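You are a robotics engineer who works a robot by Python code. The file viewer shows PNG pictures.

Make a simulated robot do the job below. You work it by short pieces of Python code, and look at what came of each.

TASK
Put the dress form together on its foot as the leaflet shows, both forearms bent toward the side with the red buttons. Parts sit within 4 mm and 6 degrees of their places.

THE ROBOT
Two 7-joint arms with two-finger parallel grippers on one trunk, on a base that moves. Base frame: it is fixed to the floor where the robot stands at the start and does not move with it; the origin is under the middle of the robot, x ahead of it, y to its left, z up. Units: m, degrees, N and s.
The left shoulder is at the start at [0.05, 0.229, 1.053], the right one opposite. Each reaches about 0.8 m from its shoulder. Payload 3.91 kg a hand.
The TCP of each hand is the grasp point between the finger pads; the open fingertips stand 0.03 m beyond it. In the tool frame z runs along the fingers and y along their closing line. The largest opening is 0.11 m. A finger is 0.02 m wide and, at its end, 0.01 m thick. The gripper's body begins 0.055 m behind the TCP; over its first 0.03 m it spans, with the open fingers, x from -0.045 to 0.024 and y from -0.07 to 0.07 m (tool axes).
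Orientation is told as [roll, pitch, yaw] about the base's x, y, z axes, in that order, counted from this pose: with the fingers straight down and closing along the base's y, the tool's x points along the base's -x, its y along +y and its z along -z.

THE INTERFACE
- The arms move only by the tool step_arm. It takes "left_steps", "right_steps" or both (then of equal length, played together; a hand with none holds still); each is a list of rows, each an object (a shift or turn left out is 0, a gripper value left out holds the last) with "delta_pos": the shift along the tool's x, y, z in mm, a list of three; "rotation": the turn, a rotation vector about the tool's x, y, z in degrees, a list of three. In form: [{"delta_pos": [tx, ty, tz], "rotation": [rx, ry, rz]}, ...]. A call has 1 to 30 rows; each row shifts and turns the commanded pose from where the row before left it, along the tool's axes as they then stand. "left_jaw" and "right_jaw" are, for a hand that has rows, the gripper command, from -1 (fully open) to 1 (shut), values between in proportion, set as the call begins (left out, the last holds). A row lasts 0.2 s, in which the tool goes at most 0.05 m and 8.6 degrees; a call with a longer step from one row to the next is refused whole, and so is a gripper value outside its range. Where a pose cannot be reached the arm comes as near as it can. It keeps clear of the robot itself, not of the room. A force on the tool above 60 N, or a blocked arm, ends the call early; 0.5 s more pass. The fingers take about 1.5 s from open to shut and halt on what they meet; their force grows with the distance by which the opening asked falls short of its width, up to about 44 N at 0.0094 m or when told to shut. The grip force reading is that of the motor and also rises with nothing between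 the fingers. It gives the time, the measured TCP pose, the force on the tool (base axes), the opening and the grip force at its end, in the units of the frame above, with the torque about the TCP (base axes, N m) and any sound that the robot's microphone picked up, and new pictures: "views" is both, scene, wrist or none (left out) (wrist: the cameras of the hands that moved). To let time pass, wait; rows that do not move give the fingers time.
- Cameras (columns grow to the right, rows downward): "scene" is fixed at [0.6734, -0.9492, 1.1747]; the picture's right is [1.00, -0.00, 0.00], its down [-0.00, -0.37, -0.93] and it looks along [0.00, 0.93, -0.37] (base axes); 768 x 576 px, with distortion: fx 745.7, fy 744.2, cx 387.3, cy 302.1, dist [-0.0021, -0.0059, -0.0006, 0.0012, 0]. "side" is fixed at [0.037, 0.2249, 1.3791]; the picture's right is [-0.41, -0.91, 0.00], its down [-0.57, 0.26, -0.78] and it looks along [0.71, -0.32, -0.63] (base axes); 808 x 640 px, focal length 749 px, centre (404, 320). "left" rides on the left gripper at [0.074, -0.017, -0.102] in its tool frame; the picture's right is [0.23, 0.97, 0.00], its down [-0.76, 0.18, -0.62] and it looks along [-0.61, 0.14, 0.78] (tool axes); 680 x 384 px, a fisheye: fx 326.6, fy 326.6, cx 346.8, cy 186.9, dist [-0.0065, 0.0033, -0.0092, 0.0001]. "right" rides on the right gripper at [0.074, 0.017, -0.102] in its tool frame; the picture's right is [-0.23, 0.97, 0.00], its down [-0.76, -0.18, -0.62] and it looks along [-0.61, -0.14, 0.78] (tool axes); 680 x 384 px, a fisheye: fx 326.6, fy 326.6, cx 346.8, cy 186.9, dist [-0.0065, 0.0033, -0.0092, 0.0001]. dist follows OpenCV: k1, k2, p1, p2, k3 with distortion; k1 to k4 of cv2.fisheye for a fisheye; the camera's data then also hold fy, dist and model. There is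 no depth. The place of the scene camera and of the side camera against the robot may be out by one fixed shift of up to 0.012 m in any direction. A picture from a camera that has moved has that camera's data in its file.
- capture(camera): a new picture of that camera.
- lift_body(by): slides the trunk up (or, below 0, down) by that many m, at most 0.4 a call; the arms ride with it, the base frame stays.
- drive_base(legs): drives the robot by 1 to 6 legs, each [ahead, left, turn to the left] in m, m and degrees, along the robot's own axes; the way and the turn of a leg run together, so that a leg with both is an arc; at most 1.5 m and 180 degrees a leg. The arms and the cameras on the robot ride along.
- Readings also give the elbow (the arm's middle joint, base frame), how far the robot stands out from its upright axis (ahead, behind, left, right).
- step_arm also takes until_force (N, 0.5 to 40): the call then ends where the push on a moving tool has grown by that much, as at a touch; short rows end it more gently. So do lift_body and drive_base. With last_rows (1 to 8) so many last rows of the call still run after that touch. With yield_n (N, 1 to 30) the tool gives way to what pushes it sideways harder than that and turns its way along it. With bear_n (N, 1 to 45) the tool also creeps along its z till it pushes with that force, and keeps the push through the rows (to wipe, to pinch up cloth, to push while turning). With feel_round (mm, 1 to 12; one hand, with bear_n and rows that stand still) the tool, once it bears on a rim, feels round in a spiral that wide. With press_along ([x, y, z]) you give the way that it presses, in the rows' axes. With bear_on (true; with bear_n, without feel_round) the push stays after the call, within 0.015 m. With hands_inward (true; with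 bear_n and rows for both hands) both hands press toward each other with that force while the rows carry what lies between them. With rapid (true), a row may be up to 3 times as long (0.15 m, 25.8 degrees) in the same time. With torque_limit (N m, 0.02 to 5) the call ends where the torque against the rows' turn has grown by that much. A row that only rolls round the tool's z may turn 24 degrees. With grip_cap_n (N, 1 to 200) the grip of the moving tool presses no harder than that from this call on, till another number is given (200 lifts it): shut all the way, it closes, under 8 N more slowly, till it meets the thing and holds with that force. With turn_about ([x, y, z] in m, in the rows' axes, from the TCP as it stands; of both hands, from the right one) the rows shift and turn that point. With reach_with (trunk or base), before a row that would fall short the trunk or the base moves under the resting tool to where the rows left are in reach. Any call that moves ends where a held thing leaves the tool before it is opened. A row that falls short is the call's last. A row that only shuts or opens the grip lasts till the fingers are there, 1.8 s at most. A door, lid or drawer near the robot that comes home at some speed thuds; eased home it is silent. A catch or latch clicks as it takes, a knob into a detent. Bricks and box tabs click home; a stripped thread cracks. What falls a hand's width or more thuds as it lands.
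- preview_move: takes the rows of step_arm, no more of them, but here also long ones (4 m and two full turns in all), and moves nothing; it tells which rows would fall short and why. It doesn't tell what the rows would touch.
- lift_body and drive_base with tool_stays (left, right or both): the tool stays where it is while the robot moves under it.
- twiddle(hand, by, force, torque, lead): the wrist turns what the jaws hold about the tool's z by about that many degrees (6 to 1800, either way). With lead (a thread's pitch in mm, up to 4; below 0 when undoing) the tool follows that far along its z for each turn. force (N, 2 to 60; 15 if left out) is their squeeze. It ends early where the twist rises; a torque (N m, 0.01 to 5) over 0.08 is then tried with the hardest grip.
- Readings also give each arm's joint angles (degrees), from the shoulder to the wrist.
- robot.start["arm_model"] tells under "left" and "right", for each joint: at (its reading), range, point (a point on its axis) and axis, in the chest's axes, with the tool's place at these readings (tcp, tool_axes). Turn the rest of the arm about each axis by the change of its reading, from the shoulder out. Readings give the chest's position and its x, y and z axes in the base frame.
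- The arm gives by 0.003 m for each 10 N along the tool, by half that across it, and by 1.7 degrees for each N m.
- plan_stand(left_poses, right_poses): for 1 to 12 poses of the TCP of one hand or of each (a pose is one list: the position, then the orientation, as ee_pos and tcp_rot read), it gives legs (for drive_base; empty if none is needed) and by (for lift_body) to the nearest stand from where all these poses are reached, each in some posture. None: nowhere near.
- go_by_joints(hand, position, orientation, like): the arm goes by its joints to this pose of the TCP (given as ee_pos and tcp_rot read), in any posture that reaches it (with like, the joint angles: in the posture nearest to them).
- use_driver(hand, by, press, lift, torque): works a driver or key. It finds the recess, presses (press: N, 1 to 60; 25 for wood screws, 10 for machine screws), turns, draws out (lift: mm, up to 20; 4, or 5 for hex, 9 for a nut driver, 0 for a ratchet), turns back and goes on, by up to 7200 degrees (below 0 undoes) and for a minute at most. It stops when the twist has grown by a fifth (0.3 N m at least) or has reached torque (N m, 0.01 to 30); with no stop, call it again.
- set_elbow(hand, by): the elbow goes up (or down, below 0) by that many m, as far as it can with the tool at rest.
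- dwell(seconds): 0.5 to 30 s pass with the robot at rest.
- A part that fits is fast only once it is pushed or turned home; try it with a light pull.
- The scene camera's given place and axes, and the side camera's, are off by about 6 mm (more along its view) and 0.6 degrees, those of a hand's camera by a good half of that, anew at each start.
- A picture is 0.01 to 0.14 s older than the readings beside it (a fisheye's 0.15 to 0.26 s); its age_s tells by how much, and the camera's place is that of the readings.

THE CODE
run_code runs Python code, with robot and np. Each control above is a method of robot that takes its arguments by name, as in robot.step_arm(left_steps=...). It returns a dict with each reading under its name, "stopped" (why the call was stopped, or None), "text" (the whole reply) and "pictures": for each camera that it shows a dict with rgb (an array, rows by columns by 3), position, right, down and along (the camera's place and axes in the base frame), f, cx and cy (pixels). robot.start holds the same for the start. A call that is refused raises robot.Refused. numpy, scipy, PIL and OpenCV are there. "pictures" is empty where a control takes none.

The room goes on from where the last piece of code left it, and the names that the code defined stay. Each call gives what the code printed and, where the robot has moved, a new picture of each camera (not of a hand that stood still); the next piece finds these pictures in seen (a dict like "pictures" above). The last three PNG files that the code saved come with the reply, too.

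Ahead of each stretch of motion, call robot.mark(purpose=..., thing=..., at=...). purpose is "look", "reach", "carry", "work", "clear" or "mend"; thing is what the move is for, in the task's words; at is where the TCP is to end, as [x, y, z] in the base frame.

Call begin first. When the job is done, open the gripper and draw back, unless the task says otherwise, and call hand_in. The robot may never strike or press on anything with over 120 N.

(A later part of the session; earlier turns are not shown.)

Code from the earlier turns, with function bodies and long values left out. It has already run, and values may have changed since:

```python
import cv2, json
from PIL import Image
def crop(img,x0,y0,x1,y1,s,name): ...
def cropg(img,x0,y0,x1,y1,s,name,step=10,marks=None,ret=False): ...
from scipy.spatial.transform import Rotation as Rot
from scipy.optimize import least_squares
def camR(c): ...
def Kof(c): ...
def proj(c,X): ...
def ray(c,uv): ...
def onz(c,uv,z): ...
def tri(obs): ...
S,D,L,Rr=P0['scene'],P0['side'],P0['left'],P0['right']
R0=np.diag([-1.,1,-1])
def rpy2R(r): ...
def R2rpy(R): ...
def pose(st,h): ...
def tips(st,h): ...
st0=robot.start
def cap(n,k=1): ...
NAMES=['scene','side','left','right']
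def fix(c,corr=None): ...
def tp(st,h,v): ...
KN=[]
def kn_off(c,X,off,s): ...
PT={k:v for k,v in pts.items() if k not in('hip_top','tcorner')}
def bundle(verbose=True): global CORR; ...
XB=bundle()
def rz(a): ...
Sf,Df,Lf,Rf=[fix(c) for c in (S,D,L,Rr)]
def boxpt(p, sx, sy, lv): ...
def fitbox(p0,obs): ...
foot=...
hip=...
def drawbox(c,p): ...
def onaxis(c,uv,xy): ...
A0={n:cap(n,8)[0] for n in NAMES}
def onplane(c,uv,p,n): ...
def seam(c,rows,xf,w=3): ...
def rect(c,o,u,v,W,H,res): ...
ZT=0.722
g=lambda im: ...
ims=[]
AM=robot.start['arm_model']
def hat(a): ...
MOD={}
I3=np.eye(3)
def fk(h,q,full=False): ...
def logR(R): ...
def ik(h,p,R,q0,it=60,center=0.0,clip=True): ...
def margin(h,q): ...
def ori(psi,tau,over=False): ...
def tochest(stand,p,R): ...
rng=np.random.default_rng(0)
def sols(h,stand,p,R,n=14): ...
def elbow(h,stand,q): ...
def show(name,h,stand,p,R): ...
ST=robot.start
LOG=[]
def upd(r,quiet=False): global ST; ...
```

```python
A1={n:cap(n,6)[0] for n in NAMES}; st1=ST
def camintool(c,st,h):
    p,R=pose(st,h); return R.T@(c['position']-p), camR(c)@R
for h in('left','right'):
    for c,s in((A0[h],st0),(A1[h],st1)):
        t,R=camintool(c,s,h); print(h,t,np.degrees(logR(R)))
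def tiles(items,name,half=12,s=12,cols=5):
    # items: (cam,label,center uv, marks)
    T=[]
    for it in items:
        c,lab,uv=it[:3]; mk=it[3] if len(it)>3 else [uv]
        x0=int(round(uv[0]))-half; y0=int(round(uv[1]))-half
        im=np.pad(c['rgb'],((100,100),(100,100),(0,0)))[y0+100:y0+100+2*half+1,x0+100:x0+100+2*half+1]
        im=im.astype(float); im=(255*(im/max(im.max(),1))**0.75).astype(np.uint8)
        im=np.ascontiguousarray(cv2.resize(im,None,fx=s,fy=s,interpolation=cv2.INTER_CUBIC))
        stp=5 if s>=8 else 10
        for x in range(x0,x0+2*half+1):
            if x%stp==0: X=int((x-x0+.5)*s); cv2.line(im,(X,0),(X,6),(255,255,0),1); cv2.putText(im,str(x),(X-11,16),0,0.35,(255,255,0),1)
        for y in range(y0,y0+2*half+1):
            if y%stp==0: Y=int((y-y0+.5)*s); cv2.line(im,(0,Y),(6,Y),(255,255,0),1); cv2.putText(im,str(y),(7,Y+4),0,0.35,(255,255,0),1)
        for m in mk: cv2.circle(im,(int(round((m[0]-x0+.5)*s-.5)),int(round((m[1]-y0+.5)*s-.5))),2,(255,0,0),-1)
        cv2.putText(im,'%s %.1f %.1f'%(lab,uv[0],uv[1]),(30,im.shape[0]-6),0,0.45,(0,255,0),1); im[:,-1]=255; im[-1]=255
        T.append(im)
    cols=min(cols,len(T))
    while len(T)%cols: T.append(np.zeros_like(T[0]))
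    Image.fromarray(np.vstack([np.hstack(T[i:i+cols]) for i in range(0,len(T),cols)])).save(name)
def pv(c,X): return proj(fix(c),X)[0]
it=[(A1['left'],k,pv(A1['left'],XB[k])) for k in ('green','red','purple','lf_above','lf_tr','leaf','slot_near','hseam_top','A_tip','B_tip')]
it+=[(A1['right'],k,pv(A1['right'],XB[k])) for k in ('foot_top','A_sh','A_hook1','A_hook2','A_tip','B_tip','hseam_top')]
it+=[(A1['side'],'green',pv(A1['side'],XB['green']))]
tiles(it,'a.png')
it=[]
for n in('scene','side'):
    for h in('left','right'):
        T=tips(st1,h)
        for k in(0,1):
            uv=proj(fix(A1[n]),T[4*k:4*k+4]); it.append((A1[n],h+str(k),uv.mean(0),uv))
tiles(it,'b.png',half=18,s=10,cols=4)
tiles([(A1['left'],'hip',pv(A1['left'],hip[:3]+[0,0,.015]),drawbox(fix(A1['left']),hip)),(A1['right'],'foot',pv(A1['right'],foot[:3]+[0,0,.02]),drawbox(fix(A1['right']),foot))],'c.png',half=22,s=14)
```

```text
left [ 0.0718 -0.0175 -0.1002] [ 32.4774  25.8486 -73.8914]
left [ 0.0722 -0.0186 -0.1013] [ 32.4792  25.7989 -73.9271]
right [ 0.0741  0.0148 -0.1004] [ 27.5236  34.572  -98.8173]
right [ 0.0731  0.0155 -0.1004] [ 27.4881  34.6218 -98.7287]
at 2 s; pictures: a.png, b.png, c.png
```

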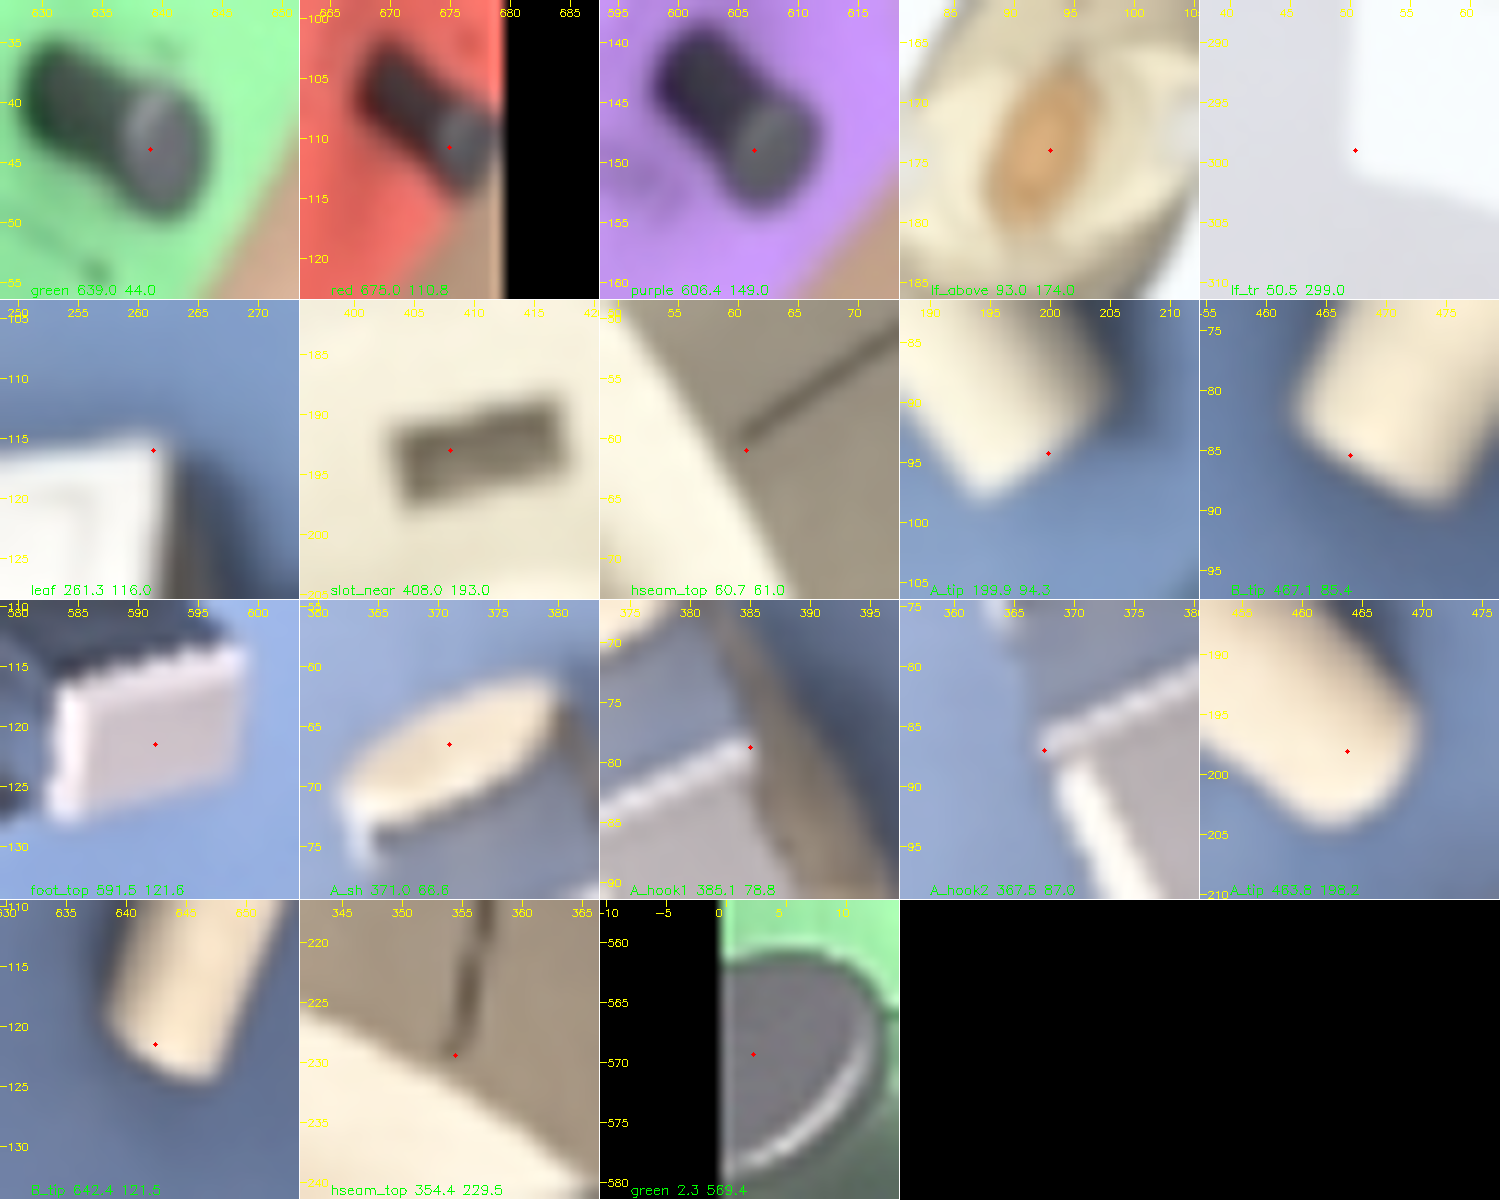

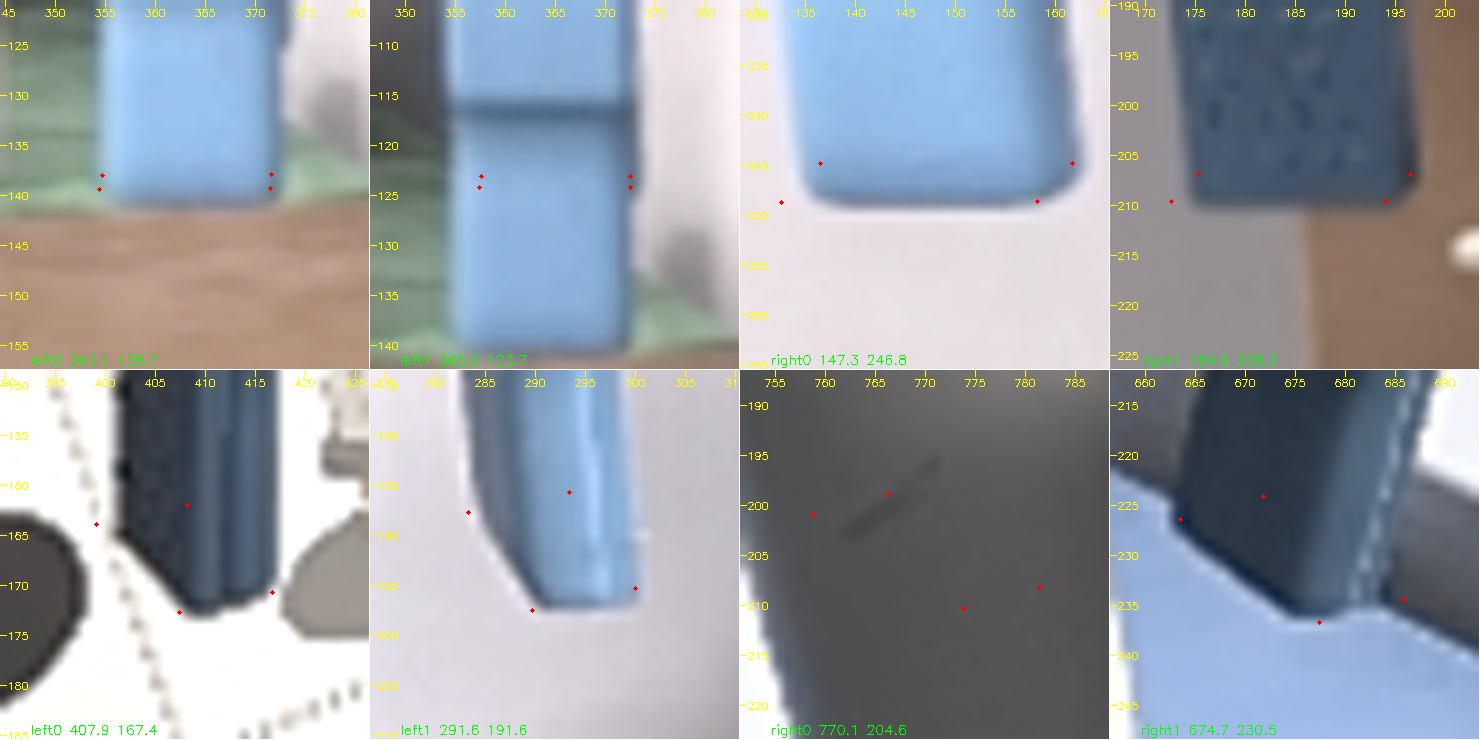

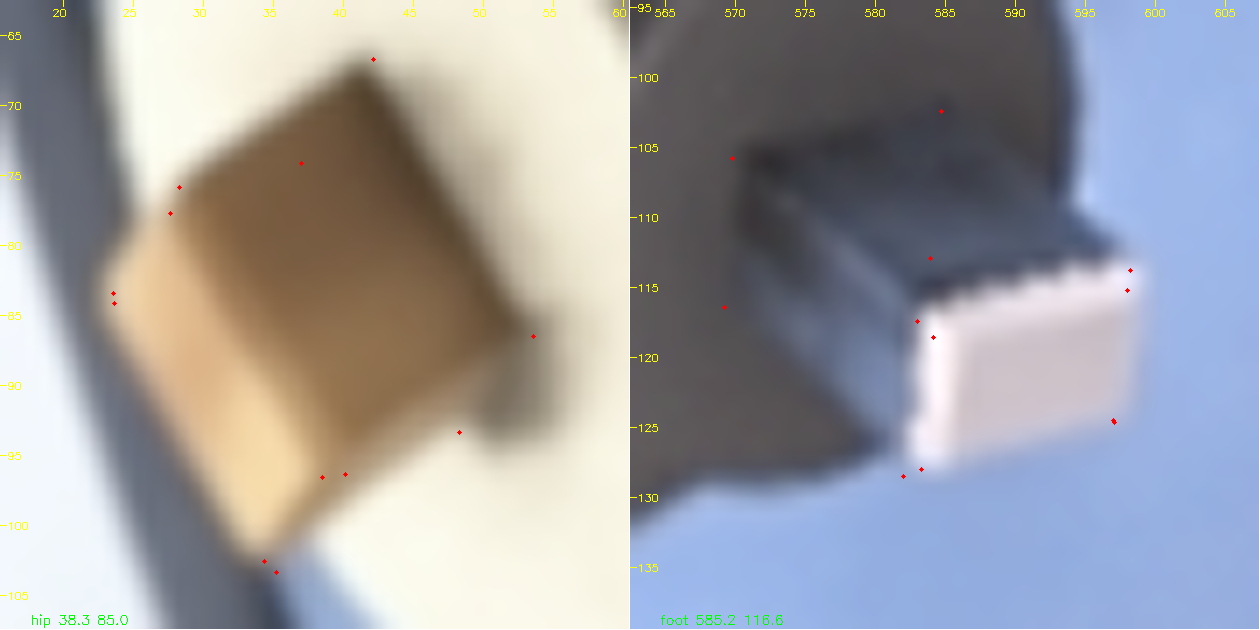

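```python
print(A1['left']['position']-A0['left']['position'],A1['right']['position']-A0['right']['position'])
CIT={h:[camintool(A0[h],st0,h),camintool(A1[h],st1,h)] for h in('left','right')}
def posecam(c):
    h=c['name']; t=np.mean([a for a,b in CIT[h]],0); Rc=Rot.from_matrix([b for a,b in CIT[h]]).mean().as_matrix()
    R=camR(c).T@Rc; return np.array(c['position'])-R@t,R
for h in('left','right'): print(h,posecam(A0[h])[0]-pose(st0,h)[0],posecam(A1[h])[0]-pose(st1,h)[0])
L1,R1=A1['left'],A1['right']
for k,uv in dict(green=(640.2,44.1),purple=(607.6,149.1),lf_above=(92.3,173.9),lf_tr=(50.2,301),slot_near=(410.2,193.2),hseam_top=(60.5,60.4),A_tip=(199.8,94),B_tip=(469,86)).items(): PT[k].append((L1,uv))
for k,uv in dict(foot_top=(591.5,121.3),A_sh=(370.9,66.2),A_hook1=(384.8,78.7),A_hook2=(367.3,86.5),A_tip=(464.5,198.5),B_tip=(643,121),hseam_top=(354.8,228.7)).items(): PT[k].append((R1,uv))
PT['green'].append((D,(2.5,569.8)))
def kn_fix(c,X,off,s): KN.append((c,X,pv(c,X)+np.array(off),s))
kn_fix(S,tp(st1,'left',(0,-.06,.03)),(0.7,1.7),0.8)
kn_fix(S,tp(st1,'right',(0,-.06,.03)),(1.3,0.9),0.9)
kn_fix(S,tp(st1,'right',(0,.06,.03)),(1.4,0.6),0.9)
kn_fix(D,tp(st1,'left',(0,-.06,.03)),(1.2,0.5),1.0)
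kn_fix(D,tp(st1,'left',(0,.06,.03)),(0.5,0.6),1.0)
kn_fix(D,tp(st1,'right',(0,.06,.03)),(-1.5,0.2),1.1)
XB=bundle()
Sf,Df,Lf,Rf,L1f,R1f=[fix(c) for c in (S,D,L,Rr,L1,R1)]
def topview(c,cen,z,half,res,yaw=0):
    ex=rz(yaw)@[1,0,0]; ey=rz(yaw)@[0,1,0]; n=int(round(2*half/res))
    o=np.array([cen[0],cen[1],z])+half*ex+half*ey
    im=rect(fix(c),o,-ey,-ex,n,n,res).astype(float); im=np.ascontiguousarray((255*(im/max(1,im.max()))**0.8).astype(np.uint8))
    return im
def rectmark(im,half,res,lx,ly,col=(255,0,0),off=(0,0)):
    c=half/res; cv2.rectangle(im,(int(round(c-(ly/2+off[1])/res)),int(round(c-(lx/2+off[0])/res))),(int(round(c+(ly/2-off[1])/res)),int(round(c+(lx/2-off[0])/res))),col,1); return im
ft=XB['foot_top']
Image.fromarray(np.hstack([rectmark(topview(c,ft,ft[2]-.0025,.02,.0001,5.4),.02,.0001,.016,.026) for c in (A0['scene'],A0['side'],A0['left'],R1)])).save('a.png')
```

```text
[ 0.1271 -0.117   0.0019] [ 0.1275 -0.1172  0.0009]
left [ 0.0002  0.0005 -0.0005] [-0.0002 -0.0005  0.0005]
right [-0.0005 -0.0003 -0.    ] [0.0005 0.0003 0.    ]
scene [-1.5  0.6  5.9] [ 0.24 -0.32  0.12] [1.4 1.3 1.6]
side [-1.8  0.6  6.5] [-0.13 -0.2   0.31] [1.5 1.5 1.2]
left [-0.6 -4.1 -0.7] [ 0.42  0.16 -0.02] [0.6 0.7 0.7]
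right [ 0.5 -0.2 -0.1] [ 0.04 -0.38  0.38] [0.8 0.7 0.8]
kn left [0.8 0.4]
kn left [ 0.7 -0.4]
kn left [-0.1 -1. ]
kn left [ 0.1 -0.7]
kn right [ 0.4 -0.3]
kn right [ 0.2 -0.1]
kn right [-1.3  0.2]
kn right [-1.4 -0.2]
kn scene [0.5 0.3]
kn scene [ 0.7 -0.1]
kn scene [ 0.6 -0.3]
kn scene [-0.1 -0.3]
kn side [-0.8  0.4]
kn side [ 1. -0.]
kn side [0.9 0. ]
kn scene [ 0.2 -0.9]
kn scene [-0.2  0. ]
kn scene [-0.6  0. ]
kn side [-1.1  0.2]
kn side [-0.2  0. ]
kn side [1.2 0.2]
foot_top [ 0.6112 -0.0435  0.8303] [0.6 0.6 0.7] [ 0.   0.1  0.  -0.1  0.  -0.1  0.1  0.1]
A_sh [ 0.5394 -0.3037  0.7434] [0.9 1.  1.1] [ 0.9 -0.4 -0.1  0.4 -0.6 -0.7 -0.7 -0.5  0.1  0.1]
A_hook1 [ 0.539  -0.2921  0.7958] [0.6 0.7 0.7] [-0.3  0.2  0.   0.1 -0.   0.3  0.   0.5  0.2 -0.1]
A_hook2 [ 0.5443 -0.312   0.7961] [0.6 0.7 0.7] [ 0.1  0.2  0.  -0.5  0.1 -0.2 -0.1 -0.8  0.2  0.2]
A_tip [ 0.7859 -0.19    0.7345] [2.3 1.5 2.7] [ 0.1 -0.4  0.1  0.1  0.1  0.  -0.1 -0.4]
B_sh [0.421  0.1556 0.7436] [1.2 1.1 1.5] [ 0.7 -0.1  0.2 -0.   0.2 -0.6]
B_hook1 [0.4215 0.165  0.7957] [0.8 0.7 0.9] [ 0.  -0.2  0.   0.2 -0.1  0.2]
B_hook2 [0.4267 0.146  0.7954] [0.8 0.7 0.9] [ 0.1  0.1 -0.1 -0.3  0.1 -0.6]
B_tip [0.6896 0.1838 0.7342] [1.6 1.5 2.1] [-0.1  0.1 -0.4 -1.3 -0.1 -0.5  1.3 -0.6 -0.8 -0.5 -0.3  0.4]
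leaf [ 0.8103 -0.0938  0.7271] [1.  1.  1.1] [-0.1  0.1 -0.1 -0.1]
green [0.5092 0.3834 0.8087] [1.  1.  1.2] [-0.2  0.3  0.7  0.2 -0.4 -0.1  0.  -0.1]
red [0.5551 0.5617 0.8085] [1.3 3.4 2. ] [-0.3  0.2 -0.   0.2]
purple [0.6815 0.4266 0.8094] [1.3 2.1 1.6] [-0.6  0.3  0.2  0.7 -0.4 -0.1]
white [0.3824 0.5177 0.8076] [1.3 3.1 2.1] [ 0.2 -0.   0.1 -0.1]
w1 [0.3151 0.5026 0.7833] [1.5 2.8 2.1] [-0.1 -0.  -0.1  0.1]
w2 [0.4481 0.5424 0.7862] [1.4 3.4 2.2] [ 0.8 -0.2  0.1 -0.6]
screw [0.6414 0.697  0.7944] [1.6 4.5 2.2] [-0.1  0.1  0.   0.1]
lf_above [ 0.9436 -0.4024  0.7824] [1.1 1.1 1.3] [-0.1  0.1  0.2 -0.1 -0.2  0.2  0.4  0.1]
lf_foot [ 0.8774 -0.268   0.7448] [1.1 1.  1.2] [-0.   0.  -0.   0.3 -0.2  0.4]
lf_foot3 [ 0.9603 -0.3175  0.856 ] [1.1 1.1 1.2] [-0.  -0.   0.2  0.1  0.2  0.2]
lf_foot2 [ 0.9312 -0.2217  0.8587] [1.1 1.1 1.2] [ 0.1 -0.1  0.   0.1]
lf_foot5 [ 0.8368 -0.1483  0.7423] [1.  1.  1.1] [-0.1  0.1 -0.1 -0.1]
lf_tl [ 0.9504 -0.0482  0.9863] [1.1 1.  1.1] [ 0.1 -0.3  0.1  0.4]
lf_tr [ 1.0797 -0.445   0.9875] [7.3 5.4 2.8] [-0.1 -0.5  0.   0.1  0.1 -1.2]
slot_near [0.7852 0.1014 0.881 ] [0.9 0.8 1. ] [-0.2 -0.2 -0.4  0.2 -0.6  0. ]
hseam_top [ 0.7035 -0.3599  0.8427] [1.  0.9 1.2] [-0.1  0.4 -0.2 -0.2 -0.  -0.   0.   0.4]
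at 2 s; pictures: a.png
```

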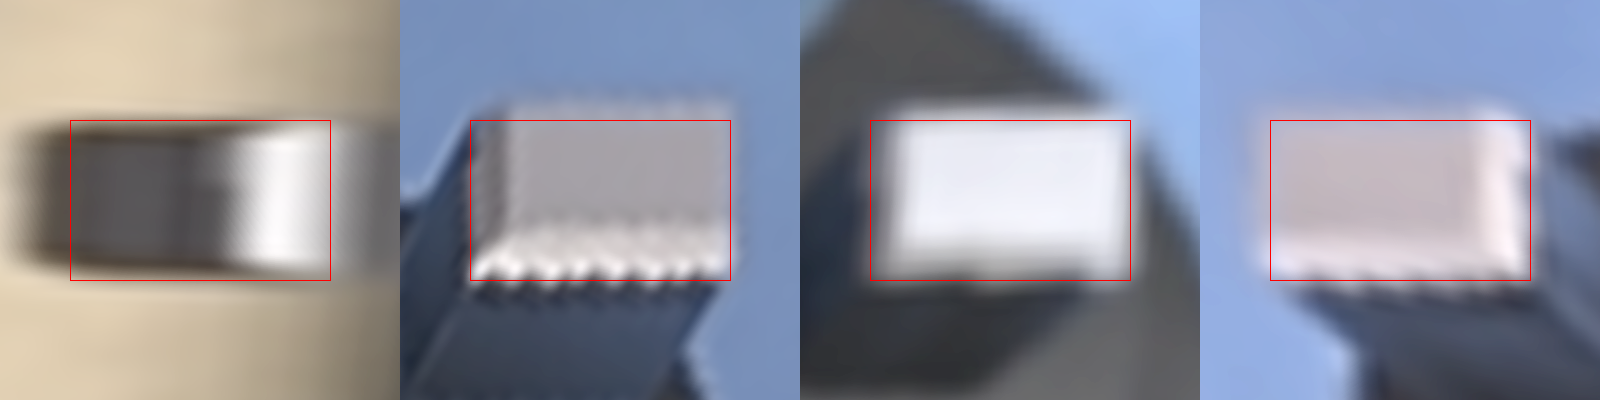

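```python
def fitbox(p0,obs):
    f=lambda p:np.concatenate([proj(fix(c),boxpt(p,*k))[0]-uv for c,k,uv in obs]+[[(p[7]-0.0025)/0.0002]])
    r=least_squares(f,np.array(p0,float),x_scale=[.001,.001,.001,1,.001,.001,.001,.001]); print(r.x,r.fun.round(1)); return r.x
footobs=[
(D,(-1,1,1),(403.7,354.8)),(D,(-1,-1,1),(423.7,346.8)),(D,(1,1,1),(396.5,346)),(D,(-1,1,0),(403.6,375)),(D,(-1,-1,0),(423.3,367.5)),(D,(1,-1,2),(416,338)),
(S,(-1,-1,1),(327.8,295.2)),(S,(1,-1,1),(339.9,294.8)),(S,(-1,-1,0),(328.6,318.5)),(S,(1,-1,0),(340.6,317.9)),
(L,(-1,-1,1),(182.3,86)),(L,(-1,1,0),(212.3,77.8)),(L,(-1,-1,0),(193,77)),
(R1,(-1,-1,1),(583.2,116.6)),(R1,(-1,1,1),(598.7,113.2)),(R1,(1,-1,1),(582.6,127.8))]
foot=fitbox(foot,footobs)
hipobs=[
(S,(1,1,0),(425.6,422)),(S,(-1,1,0),(441.3,432.2)),(S,(-1,-1,0),(473.2,418.7)),
(S,(1,1,1),(426.3,392.3)),(S,(-1,1,1),(442.1,401.5)),(S,(-1,-1,1),(474.5,389)),(S,(1,-1,2),(458.8,377.7)),
(D,(1,-1,0),(595.2,214.5)),(D,(1,1,0),(620.8,221.3)),(D,(1,-1,1),(598.8,195.5)),(D,(1,1,1),(624.3,202.3)),(D,(-1,1,1),(629,196.3)),(D,(-1,-1,2),(604,188.3)),
(L,(1,1,0),(17.7,137.5)),(L,(1,-1,0),(28,153)),(L1,(1,1,0),(41.7,66.5)),(L1,(1,-1,0),(53.3,86.3)),(L1,(1,1,1),(28.5,75.5))]
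hip=fitbox(hip,hipobs)
z=XB['slot_near'][2]; a=XB['slot_near']; b1,b2=onz(Sf,(530.3,210.2),z),onz(Df,(162.5,219.5),z); print(a,b1,b2,onz(Sf,(458.8,221.6),z))
b=(b1+b2)/2; CH=(a+b)/2; CHyaw=np.degrees(np.arctan2(*(b-a)[1::-1])); print(CH,CHyaw,np.linalg.norm(a-b))

def cur(h): return pose(ST,h)
def dense(wps,v,w,round_s=0.25):
    # wps: (p,R[,speed factor]); returns dense samples with nominal times
    P=[];Q=[];dt=0.01
    for a,b in zip(wps[:-1],wps[1:]):
        rv=logR(a[1].T@b[1]); f=b[2] if len(b)>2 else 1
        T=max(np.linalg.norm(np.array(b[0])-a[0])/v,np.degrees(np.linalg.norm(rv))/w,0.02)/f
        n=max(2,int(round(T/dt))); s=np.arange(n)/n
        P+=list(np.array(a[0])+s[:,None]*(np.array(b[0])-a[0])); Q+=list(a[1]@Rot.from_rotvec(s[:,None]*rv).as_matrix())
    P.append(np.array(wps[-1][0],float));Q.append(wps[-1][1])
    k=int(round_s/dt); ker=np.hanning(2*k+3)[1:-1]; ker/=ker.sum()
    X=np.c_[np.array(P),np.array(Q).reshape(-1,9)]; X=np.pad(X,((2*k,2*k),(0,0)),mode='edge')
    X=np.array([np.convolve(X[:,i],ker,'valid') for i in range(12)]).T
    return X
def sample(X,n):
    out=[]
    for i in np.linspace(0,len(X)-1,n+1):
        j=min(int(i),len(X)-2); x=X[j]+(i-j)*(X[j+1]-X[j]); u,s,vt=np.linalg.svd(x[3:].reshape(3,3)); out.append((x[:3],u@vt))
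    return out
def torows(ps):
    return [dict(delta_pos=[float(x) for x in 1000*a[1].T@(b[0]-a[0])],rotation=[float(x) for x in np.degrees(Rot.from_matrix(a[1].T@b[1]).as_rotvec())]) for a,b in zip(ps[:-1],ps[1:])]
PATH={}
def plan(v=0.2,w=40,round_s=0.3,**hands):
    Xs={h:dense([cur(h)]+list(wp),v,w,round_s) for h,wp in hands.items()}
    n=max(int(np.ceil(len(X)*0.01/0.2)) for X in Xs.values()); n=min(n,30)
    out={}
    for h,X in Xs.items():
        PATH[h]=sample(X,n); rows=torows(PATH[h]); out[h+'_steps']=rows
        print(h,n,'rows, max',round(max(np.linalg.norm(r['delta_pos']) for r in rows),1),round(max(np.linalg.norm(r['rotation']) for r in rows),1))
    return out
def jaw(wd): return float(np.clip(1-2*wd/0.11,-1,1))
Rh=ori(hip[3]-180,0); ph=np.r_[hip[:2],hip[2]+0.034]
TAU=37
Rc=ori(CHyaw,TAU,True); pc=np.r_[CH[:2],0.914]-0.015*Rc[:,2]; pcpre=pc-0.085*Rc[:,2]
p0,_=cur('left')
def ltw(s): return Rot.from_rotvec(-np.radians(TAU*s)*(rz(CHyaw)@[0,1,0])).as_matrix()@ori((CHyaw+180)*s,0)
wl=[(p0+(pcpre-p0)*s+[0,0,0.05*s*(1-s)],ltw(s)) for s in(0.2,0.4,0.6,0.8,1)]
pl=plan(left=wl,right=[(ph+[-0.02,0.005,0.12],Rh),(ph+[0,0,0.05],Rh,0.7)])
print(pc,pcpre,R2rpy(Rc))
print(robot.preview_move(**pl)['text'])
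```

```text
[ 0.6118 -0.0436  0.7961  4.941   0.0158  0.026   0.0342  0.0025] [-0.2 -0.5  0.1  0.1  0.   0.1 -0.3  0.4 -0.1  0.4 -0.   1.  -0.  -0.1  0.3 -0.1 -0.2 -0.6  0.1 -0.4 -0.3  0.4 -0.3 -0.5 -0.1 -0.5 -0.1  0.5 -0.2  0.3 -0.5
  0.3 -0. ]
[  0.7306  -0.3975   0.8466 126.3012   0.0197   0.0358   0.0313   0.0025] [ 0.3 -0.2 -0.  -0.4  0.3 -0.2  0.4 -0.8  0.3 -0.5  0.6 -0.6  0.3  1.1 -0.1  0.1  0.1  0.2 -0.1  0.4  0.7  0.4  0.3 -0.   0.8  0.9 -0.2 -0.6  0.2 -0.4  0.1
 -0.2  0.3 -0.3 -0.3 -0.3 -0. ]
[0.7852 0.1014 0.881 ] [0.9011 0.1654 0.881 ] [0.902  0.1652 0.881 ] [0.7854 0.1003 0.881 ]
[0.8434 0.1334 0.881 ] 28.78428911615275 0.13279856030253795
left 30 rows, max 7.4 7.9
right 30 rows, max 14.3 3.3
[0.8355 0.129  0.926 ] [0.7906 0.1044 0.9939] [   0.       37.     -151.2157]
every row is in reach
at 2 s; pictures: scene, side
```

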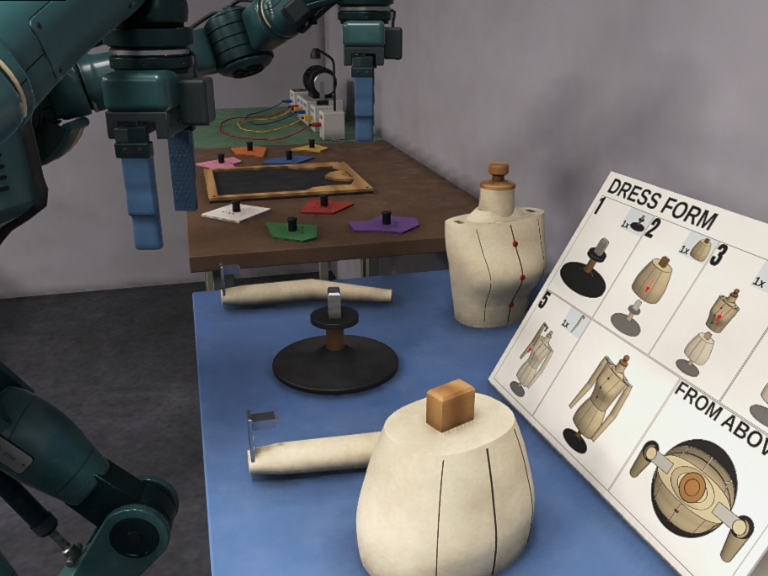

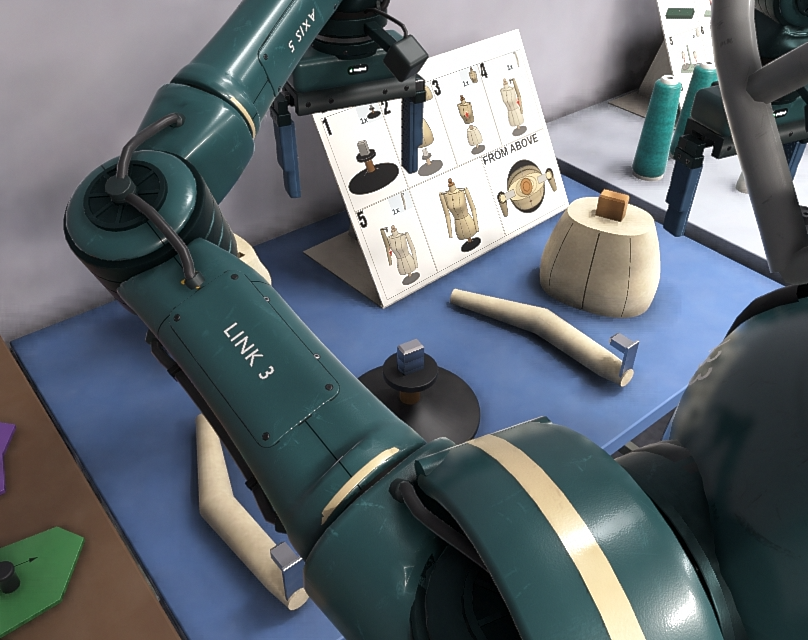

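```python
pw=pcpre+[-0.01,0.13,0.03]
wl=[(p0+(pw-p0)*s+[0,0,0.0],ltw(s)) for s in(0.2,0.4,0.6,0.8,1)]
pl=plan(left=wl,right=[(ph+[-0.02,0.005,0.11],Rh),(ph+[0,0,0.04],Rh,0.7)])
pr=robot.preview_move(**pl)['text']; print(pr)
if 'every row' in pr:
    robot.mark(purpose='reach',thing='hips of the dress form',at=list(map(float,ph)))
    r=upd(robot.step_arm(**pl,right_jaw=jaw(0.065),left_jaw=jaw(0.085)))
```

```text
left 30 rows, max 9.9 7.9
right 30 rows, max 14.3 3.3
every row is in reach
time: 8.1
left_ee_pos: [0.7816, 0.2328, 1.0223]
left_tcp_rot: [0.0, 37.0, -151.3]
left_contact_force: [0.4, -0.3, 0.3]
left_torque: [0.03, 0.01, 0.03]
left_width: 0.0851
left_finger_force: 0.1
left_joint angles: [103.4, 41.6, -89.6, 69.9, -114.5, 81.6, 56.5]
left_elbow: [0.4157, 0.3026, 1.11]
right_ee_pos: [0.7316, -0.3982, 0.9207]
right_tcp_rot: [0.0, 0.2, -53.7]
right_contact_force: [0.3, 0.7, -1.1]
right_torque: [-0.03, 0.03, -0.01]
right_width: 0.0658
right_finger_force: 0.1
right_joint angles: [97.3, 32.4, -92.9, 55.2, -85.3, 94.4, -103.5]
right_elbow: [0.4455, -0.4949, 1.0828]
left joints allow a turn about the tool's z of: [230.0, -120.0]
right joints allow a turn about the tool's z of: [270.0, -60.0]
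trunk travel left (down, up): [-0.273, 0.23]
robot x, y, heading: [0.1301, -0.1168, -0.3]
stands out: [0.701, 0.295, 0.48, 0.438]
chest position: [0.128, -0.1179, 1.0533]
chest axes: [[1.0, -0.0001, 0.0], [0.0001, 1.0, 0.0], [0.0, 0.0, 1.0]]
at 8 s; pictures: scene, right, left, side
```

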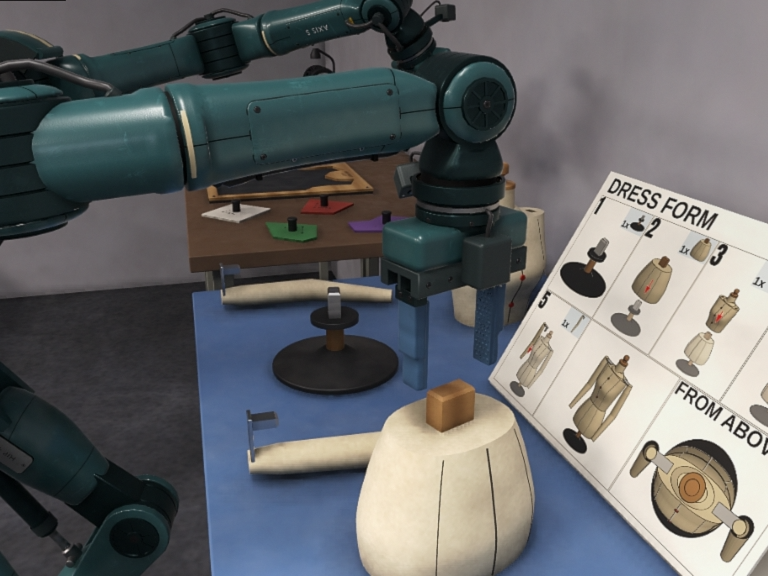

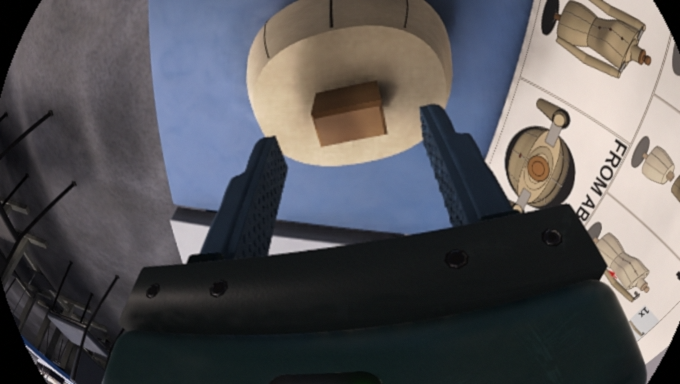

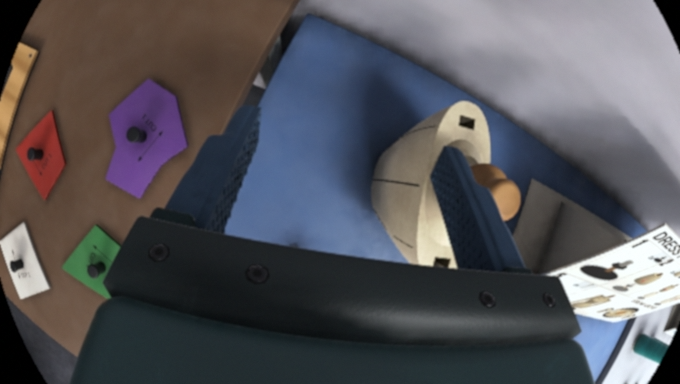

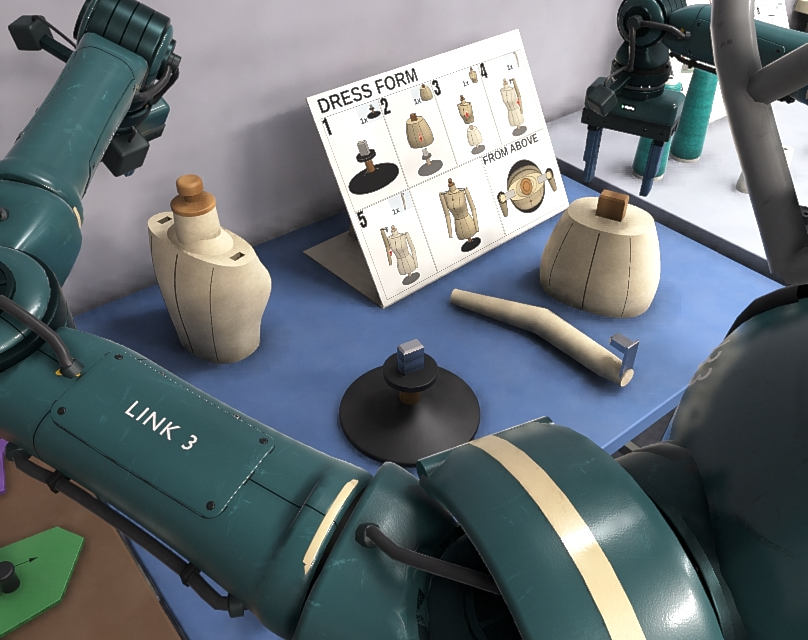

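```python
def snap(k=5,names=NAMES):
    A={n:cap(n,k)[0] for n in names}
    for h in('left','right'):
        if h in A: CIT[h].append(camintool(A[h],ST,h))
    return A
A2=snap(); st2=ST
c=A2['right']
mk=np.vstack([drawbox(fix(c),hip),proj(fix(c),tips(ST,'right'))])
cropg(g(c['rgb']),250,60,450,180,7,'a.png',marks=mk)
print(drawbox(fix(c),hip).round(1))
it=[]
for n in('scene','side'):
    T=tips(ST,'right')
    for k in(0,1):
        uv=proj(fix(A2[n]),T[4*k:4*k+4]); it.append((A2[n],str(k),uv.mean(0),uv))
it+=[(A2['left'],k,pv(A2['left'],X)) for k,X in (('far',b),('near',XB['slot_near']),('purple',XB['purple']),('green',XB['green']),('lf_tl',XB['lf_tl']))]
it+=[(A2['side'],'far',pv(D,b)),(A2['side'],'knob',pv(D,[CH[0],CH[1],.96])),(A2['left'],'knob',pv(A2['left'],[CH[0],CH[1],.96]))]
it+=[(c,k,pv(c,XB[k])) for k in('lf_above','lf_foot')]
tiles(it,'b.png',half=15,s=10)
```

```text
[[376.6 108.3]
 [381.1 131.8]
 [375.8 130.8]
 [317.3 120.2]
 [313.1 145. ]
 [316.1 142.4]
 [370.3  77.4]
 [374.2  96.9]
 [370.4 104.5]
 [308.3  90.5]
 [302.4 111.8]
 [308.1 117.3]]
at 8 s; pictures: a.png, b.png
```

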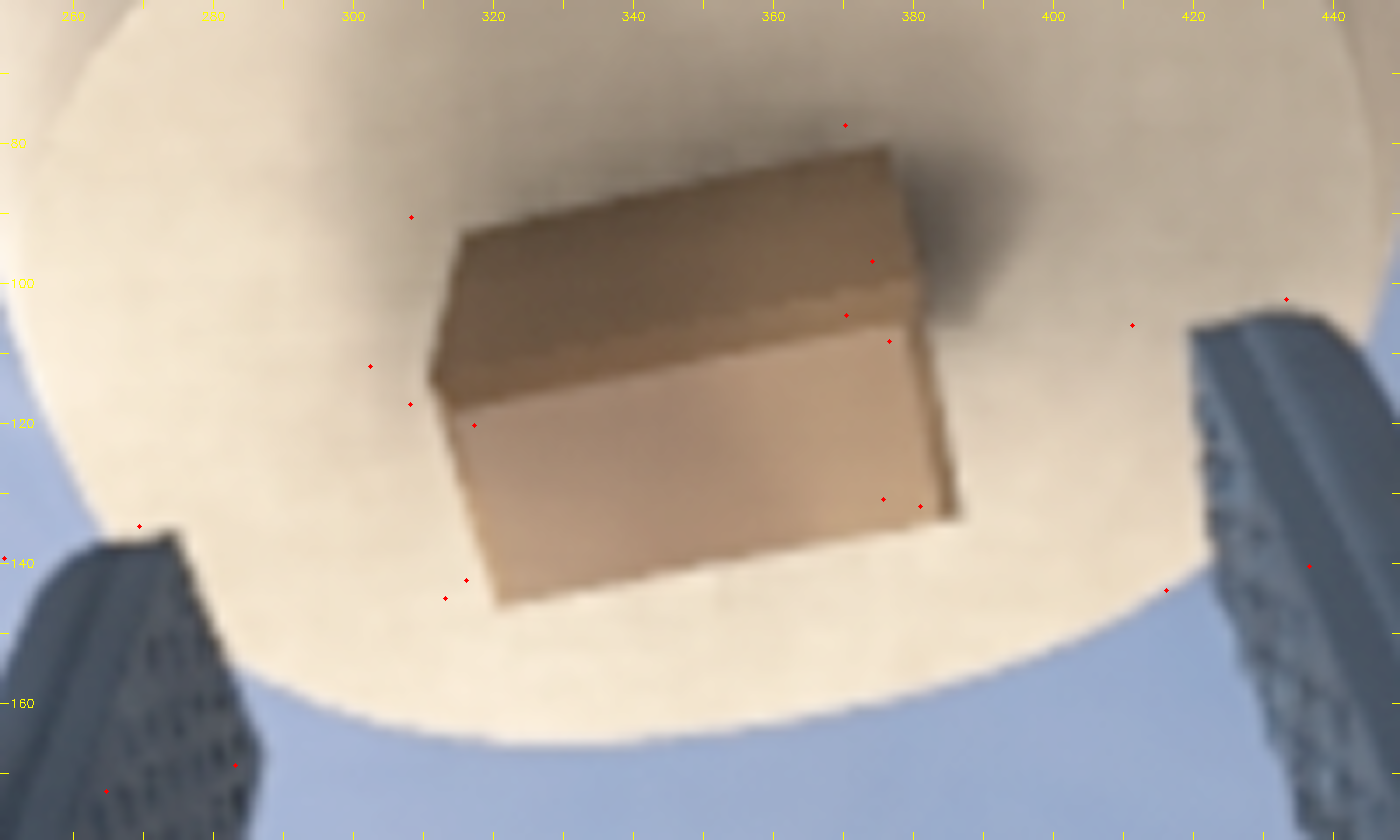

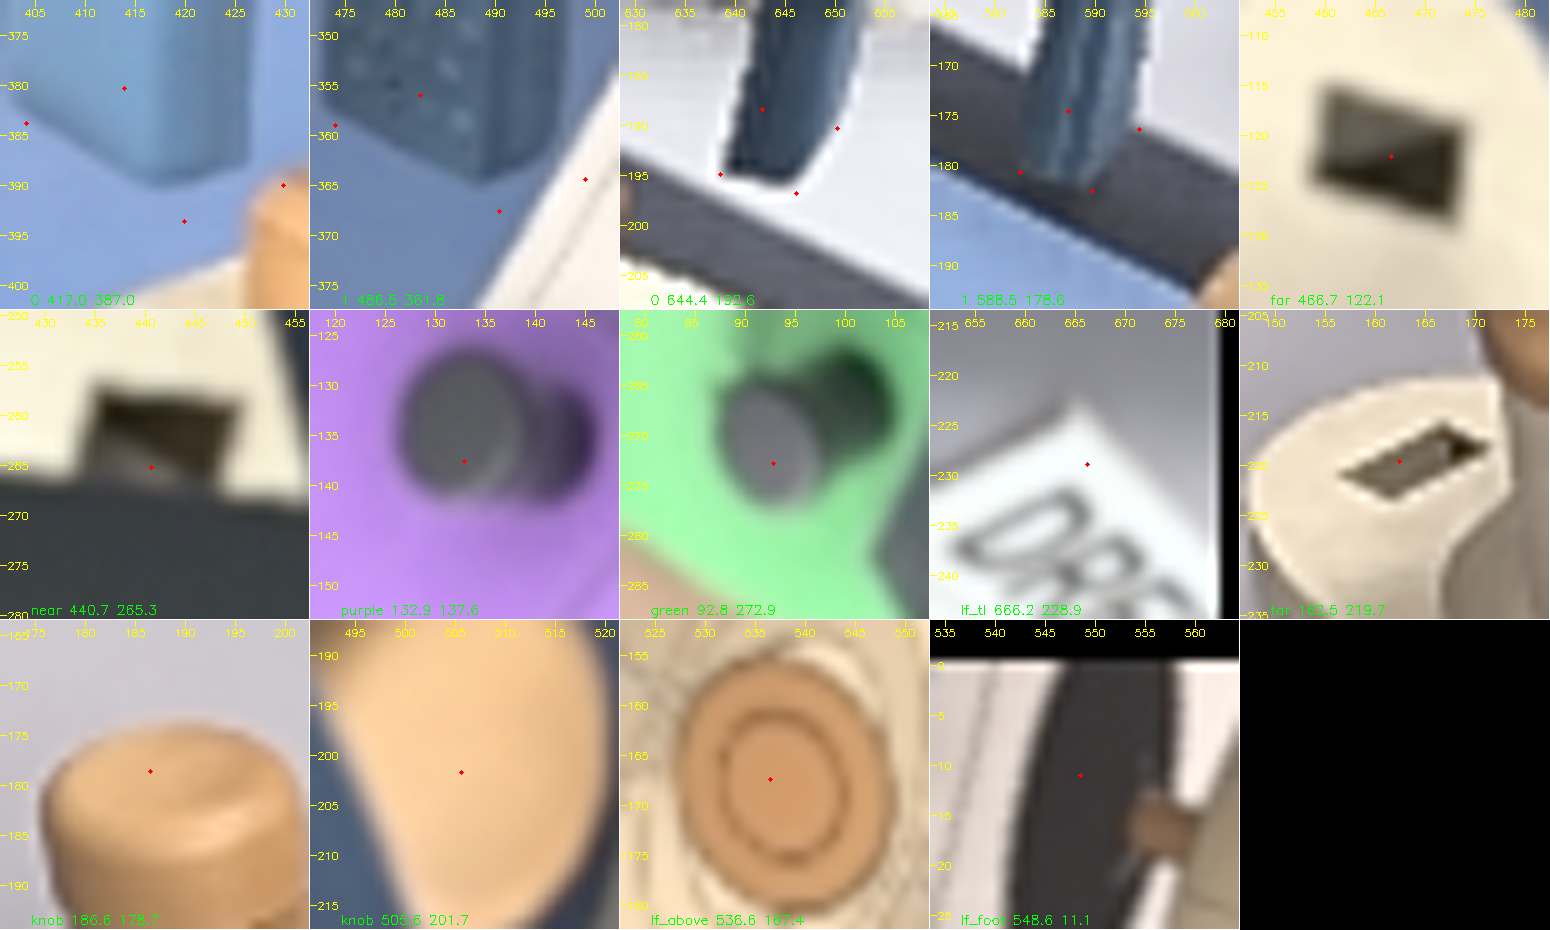

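```python
def fkpose(st,h,ch=None):
    p,R=fk(h,np.array(st[h+'_joint angles'])); A=np.array(st['chest axes']).T
    return A@p+(np.array(st['chest position']) if ch is None else ch),A@R
for h in('left','right'):
    for (t,R),s in zip(CIT[h],(st0,st1,st2)):
        p,Rk=fkpose(s,h)
        print(h,t,np.degrees(logR(R)).round(2),'fk-read',p-pose(s,h)[0],np.degrees(logR(Rk@pose(s,h)[1].T)).round(2))
print(ph,pw)
print(ST['pictures'].keys(), seen['right']['position'],A2['right']['position'])
```

```text
left [ 0.0718 -0.0175 -0.1002] [ 32.48  25.85 -73.89] fk-read [ 0.0006 -0.0002 -0.0003] [ 0.03  0.02 -0.05]
left [ 0.0722 -0.0186 -0.1013] [ 32.48  25.8  -73.93] fk-read [ 0.0013 -0.0012 -0.0017] [ 0.02  0.01 -0.15]
left [ 0.0732 -0.0168 -0.1004] [ 32.56  26.03 -73.8 ] fk-read [ 0.0007 -0.0009  0.0012] [-0.02  0.12 -0.16]
right [ 0.0741  0.0148 -0.1004] [ 27.52  34.57 -98.82] fk-read [-0.0012 -0.0012  0.0008] [-0.03 -0.12  0.03]
right [ 0.0731  0.0155 -0.1004] [ 27.49  34.62 -98.73] fk-read [ 0.0006 -0.0002 -0.0007] [-0.04 -0.14  0.03]
right [ 0.0732  0.0173 -0.1004] [ 27.4   34.46 -98.79] fk-read [-0.0003  0.0002  0.0005] [0.02 0.02 0.02]
[ 0.7306 -0.3975  0.8806] [0.7806 0.2344 1.0239]
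dict_keys([]) [ 0.7024 -0.3293  1.0214] [ 0.7024 -0.3293  1.0214]
at 8 s; pictures: none, as the robot has not moved
```

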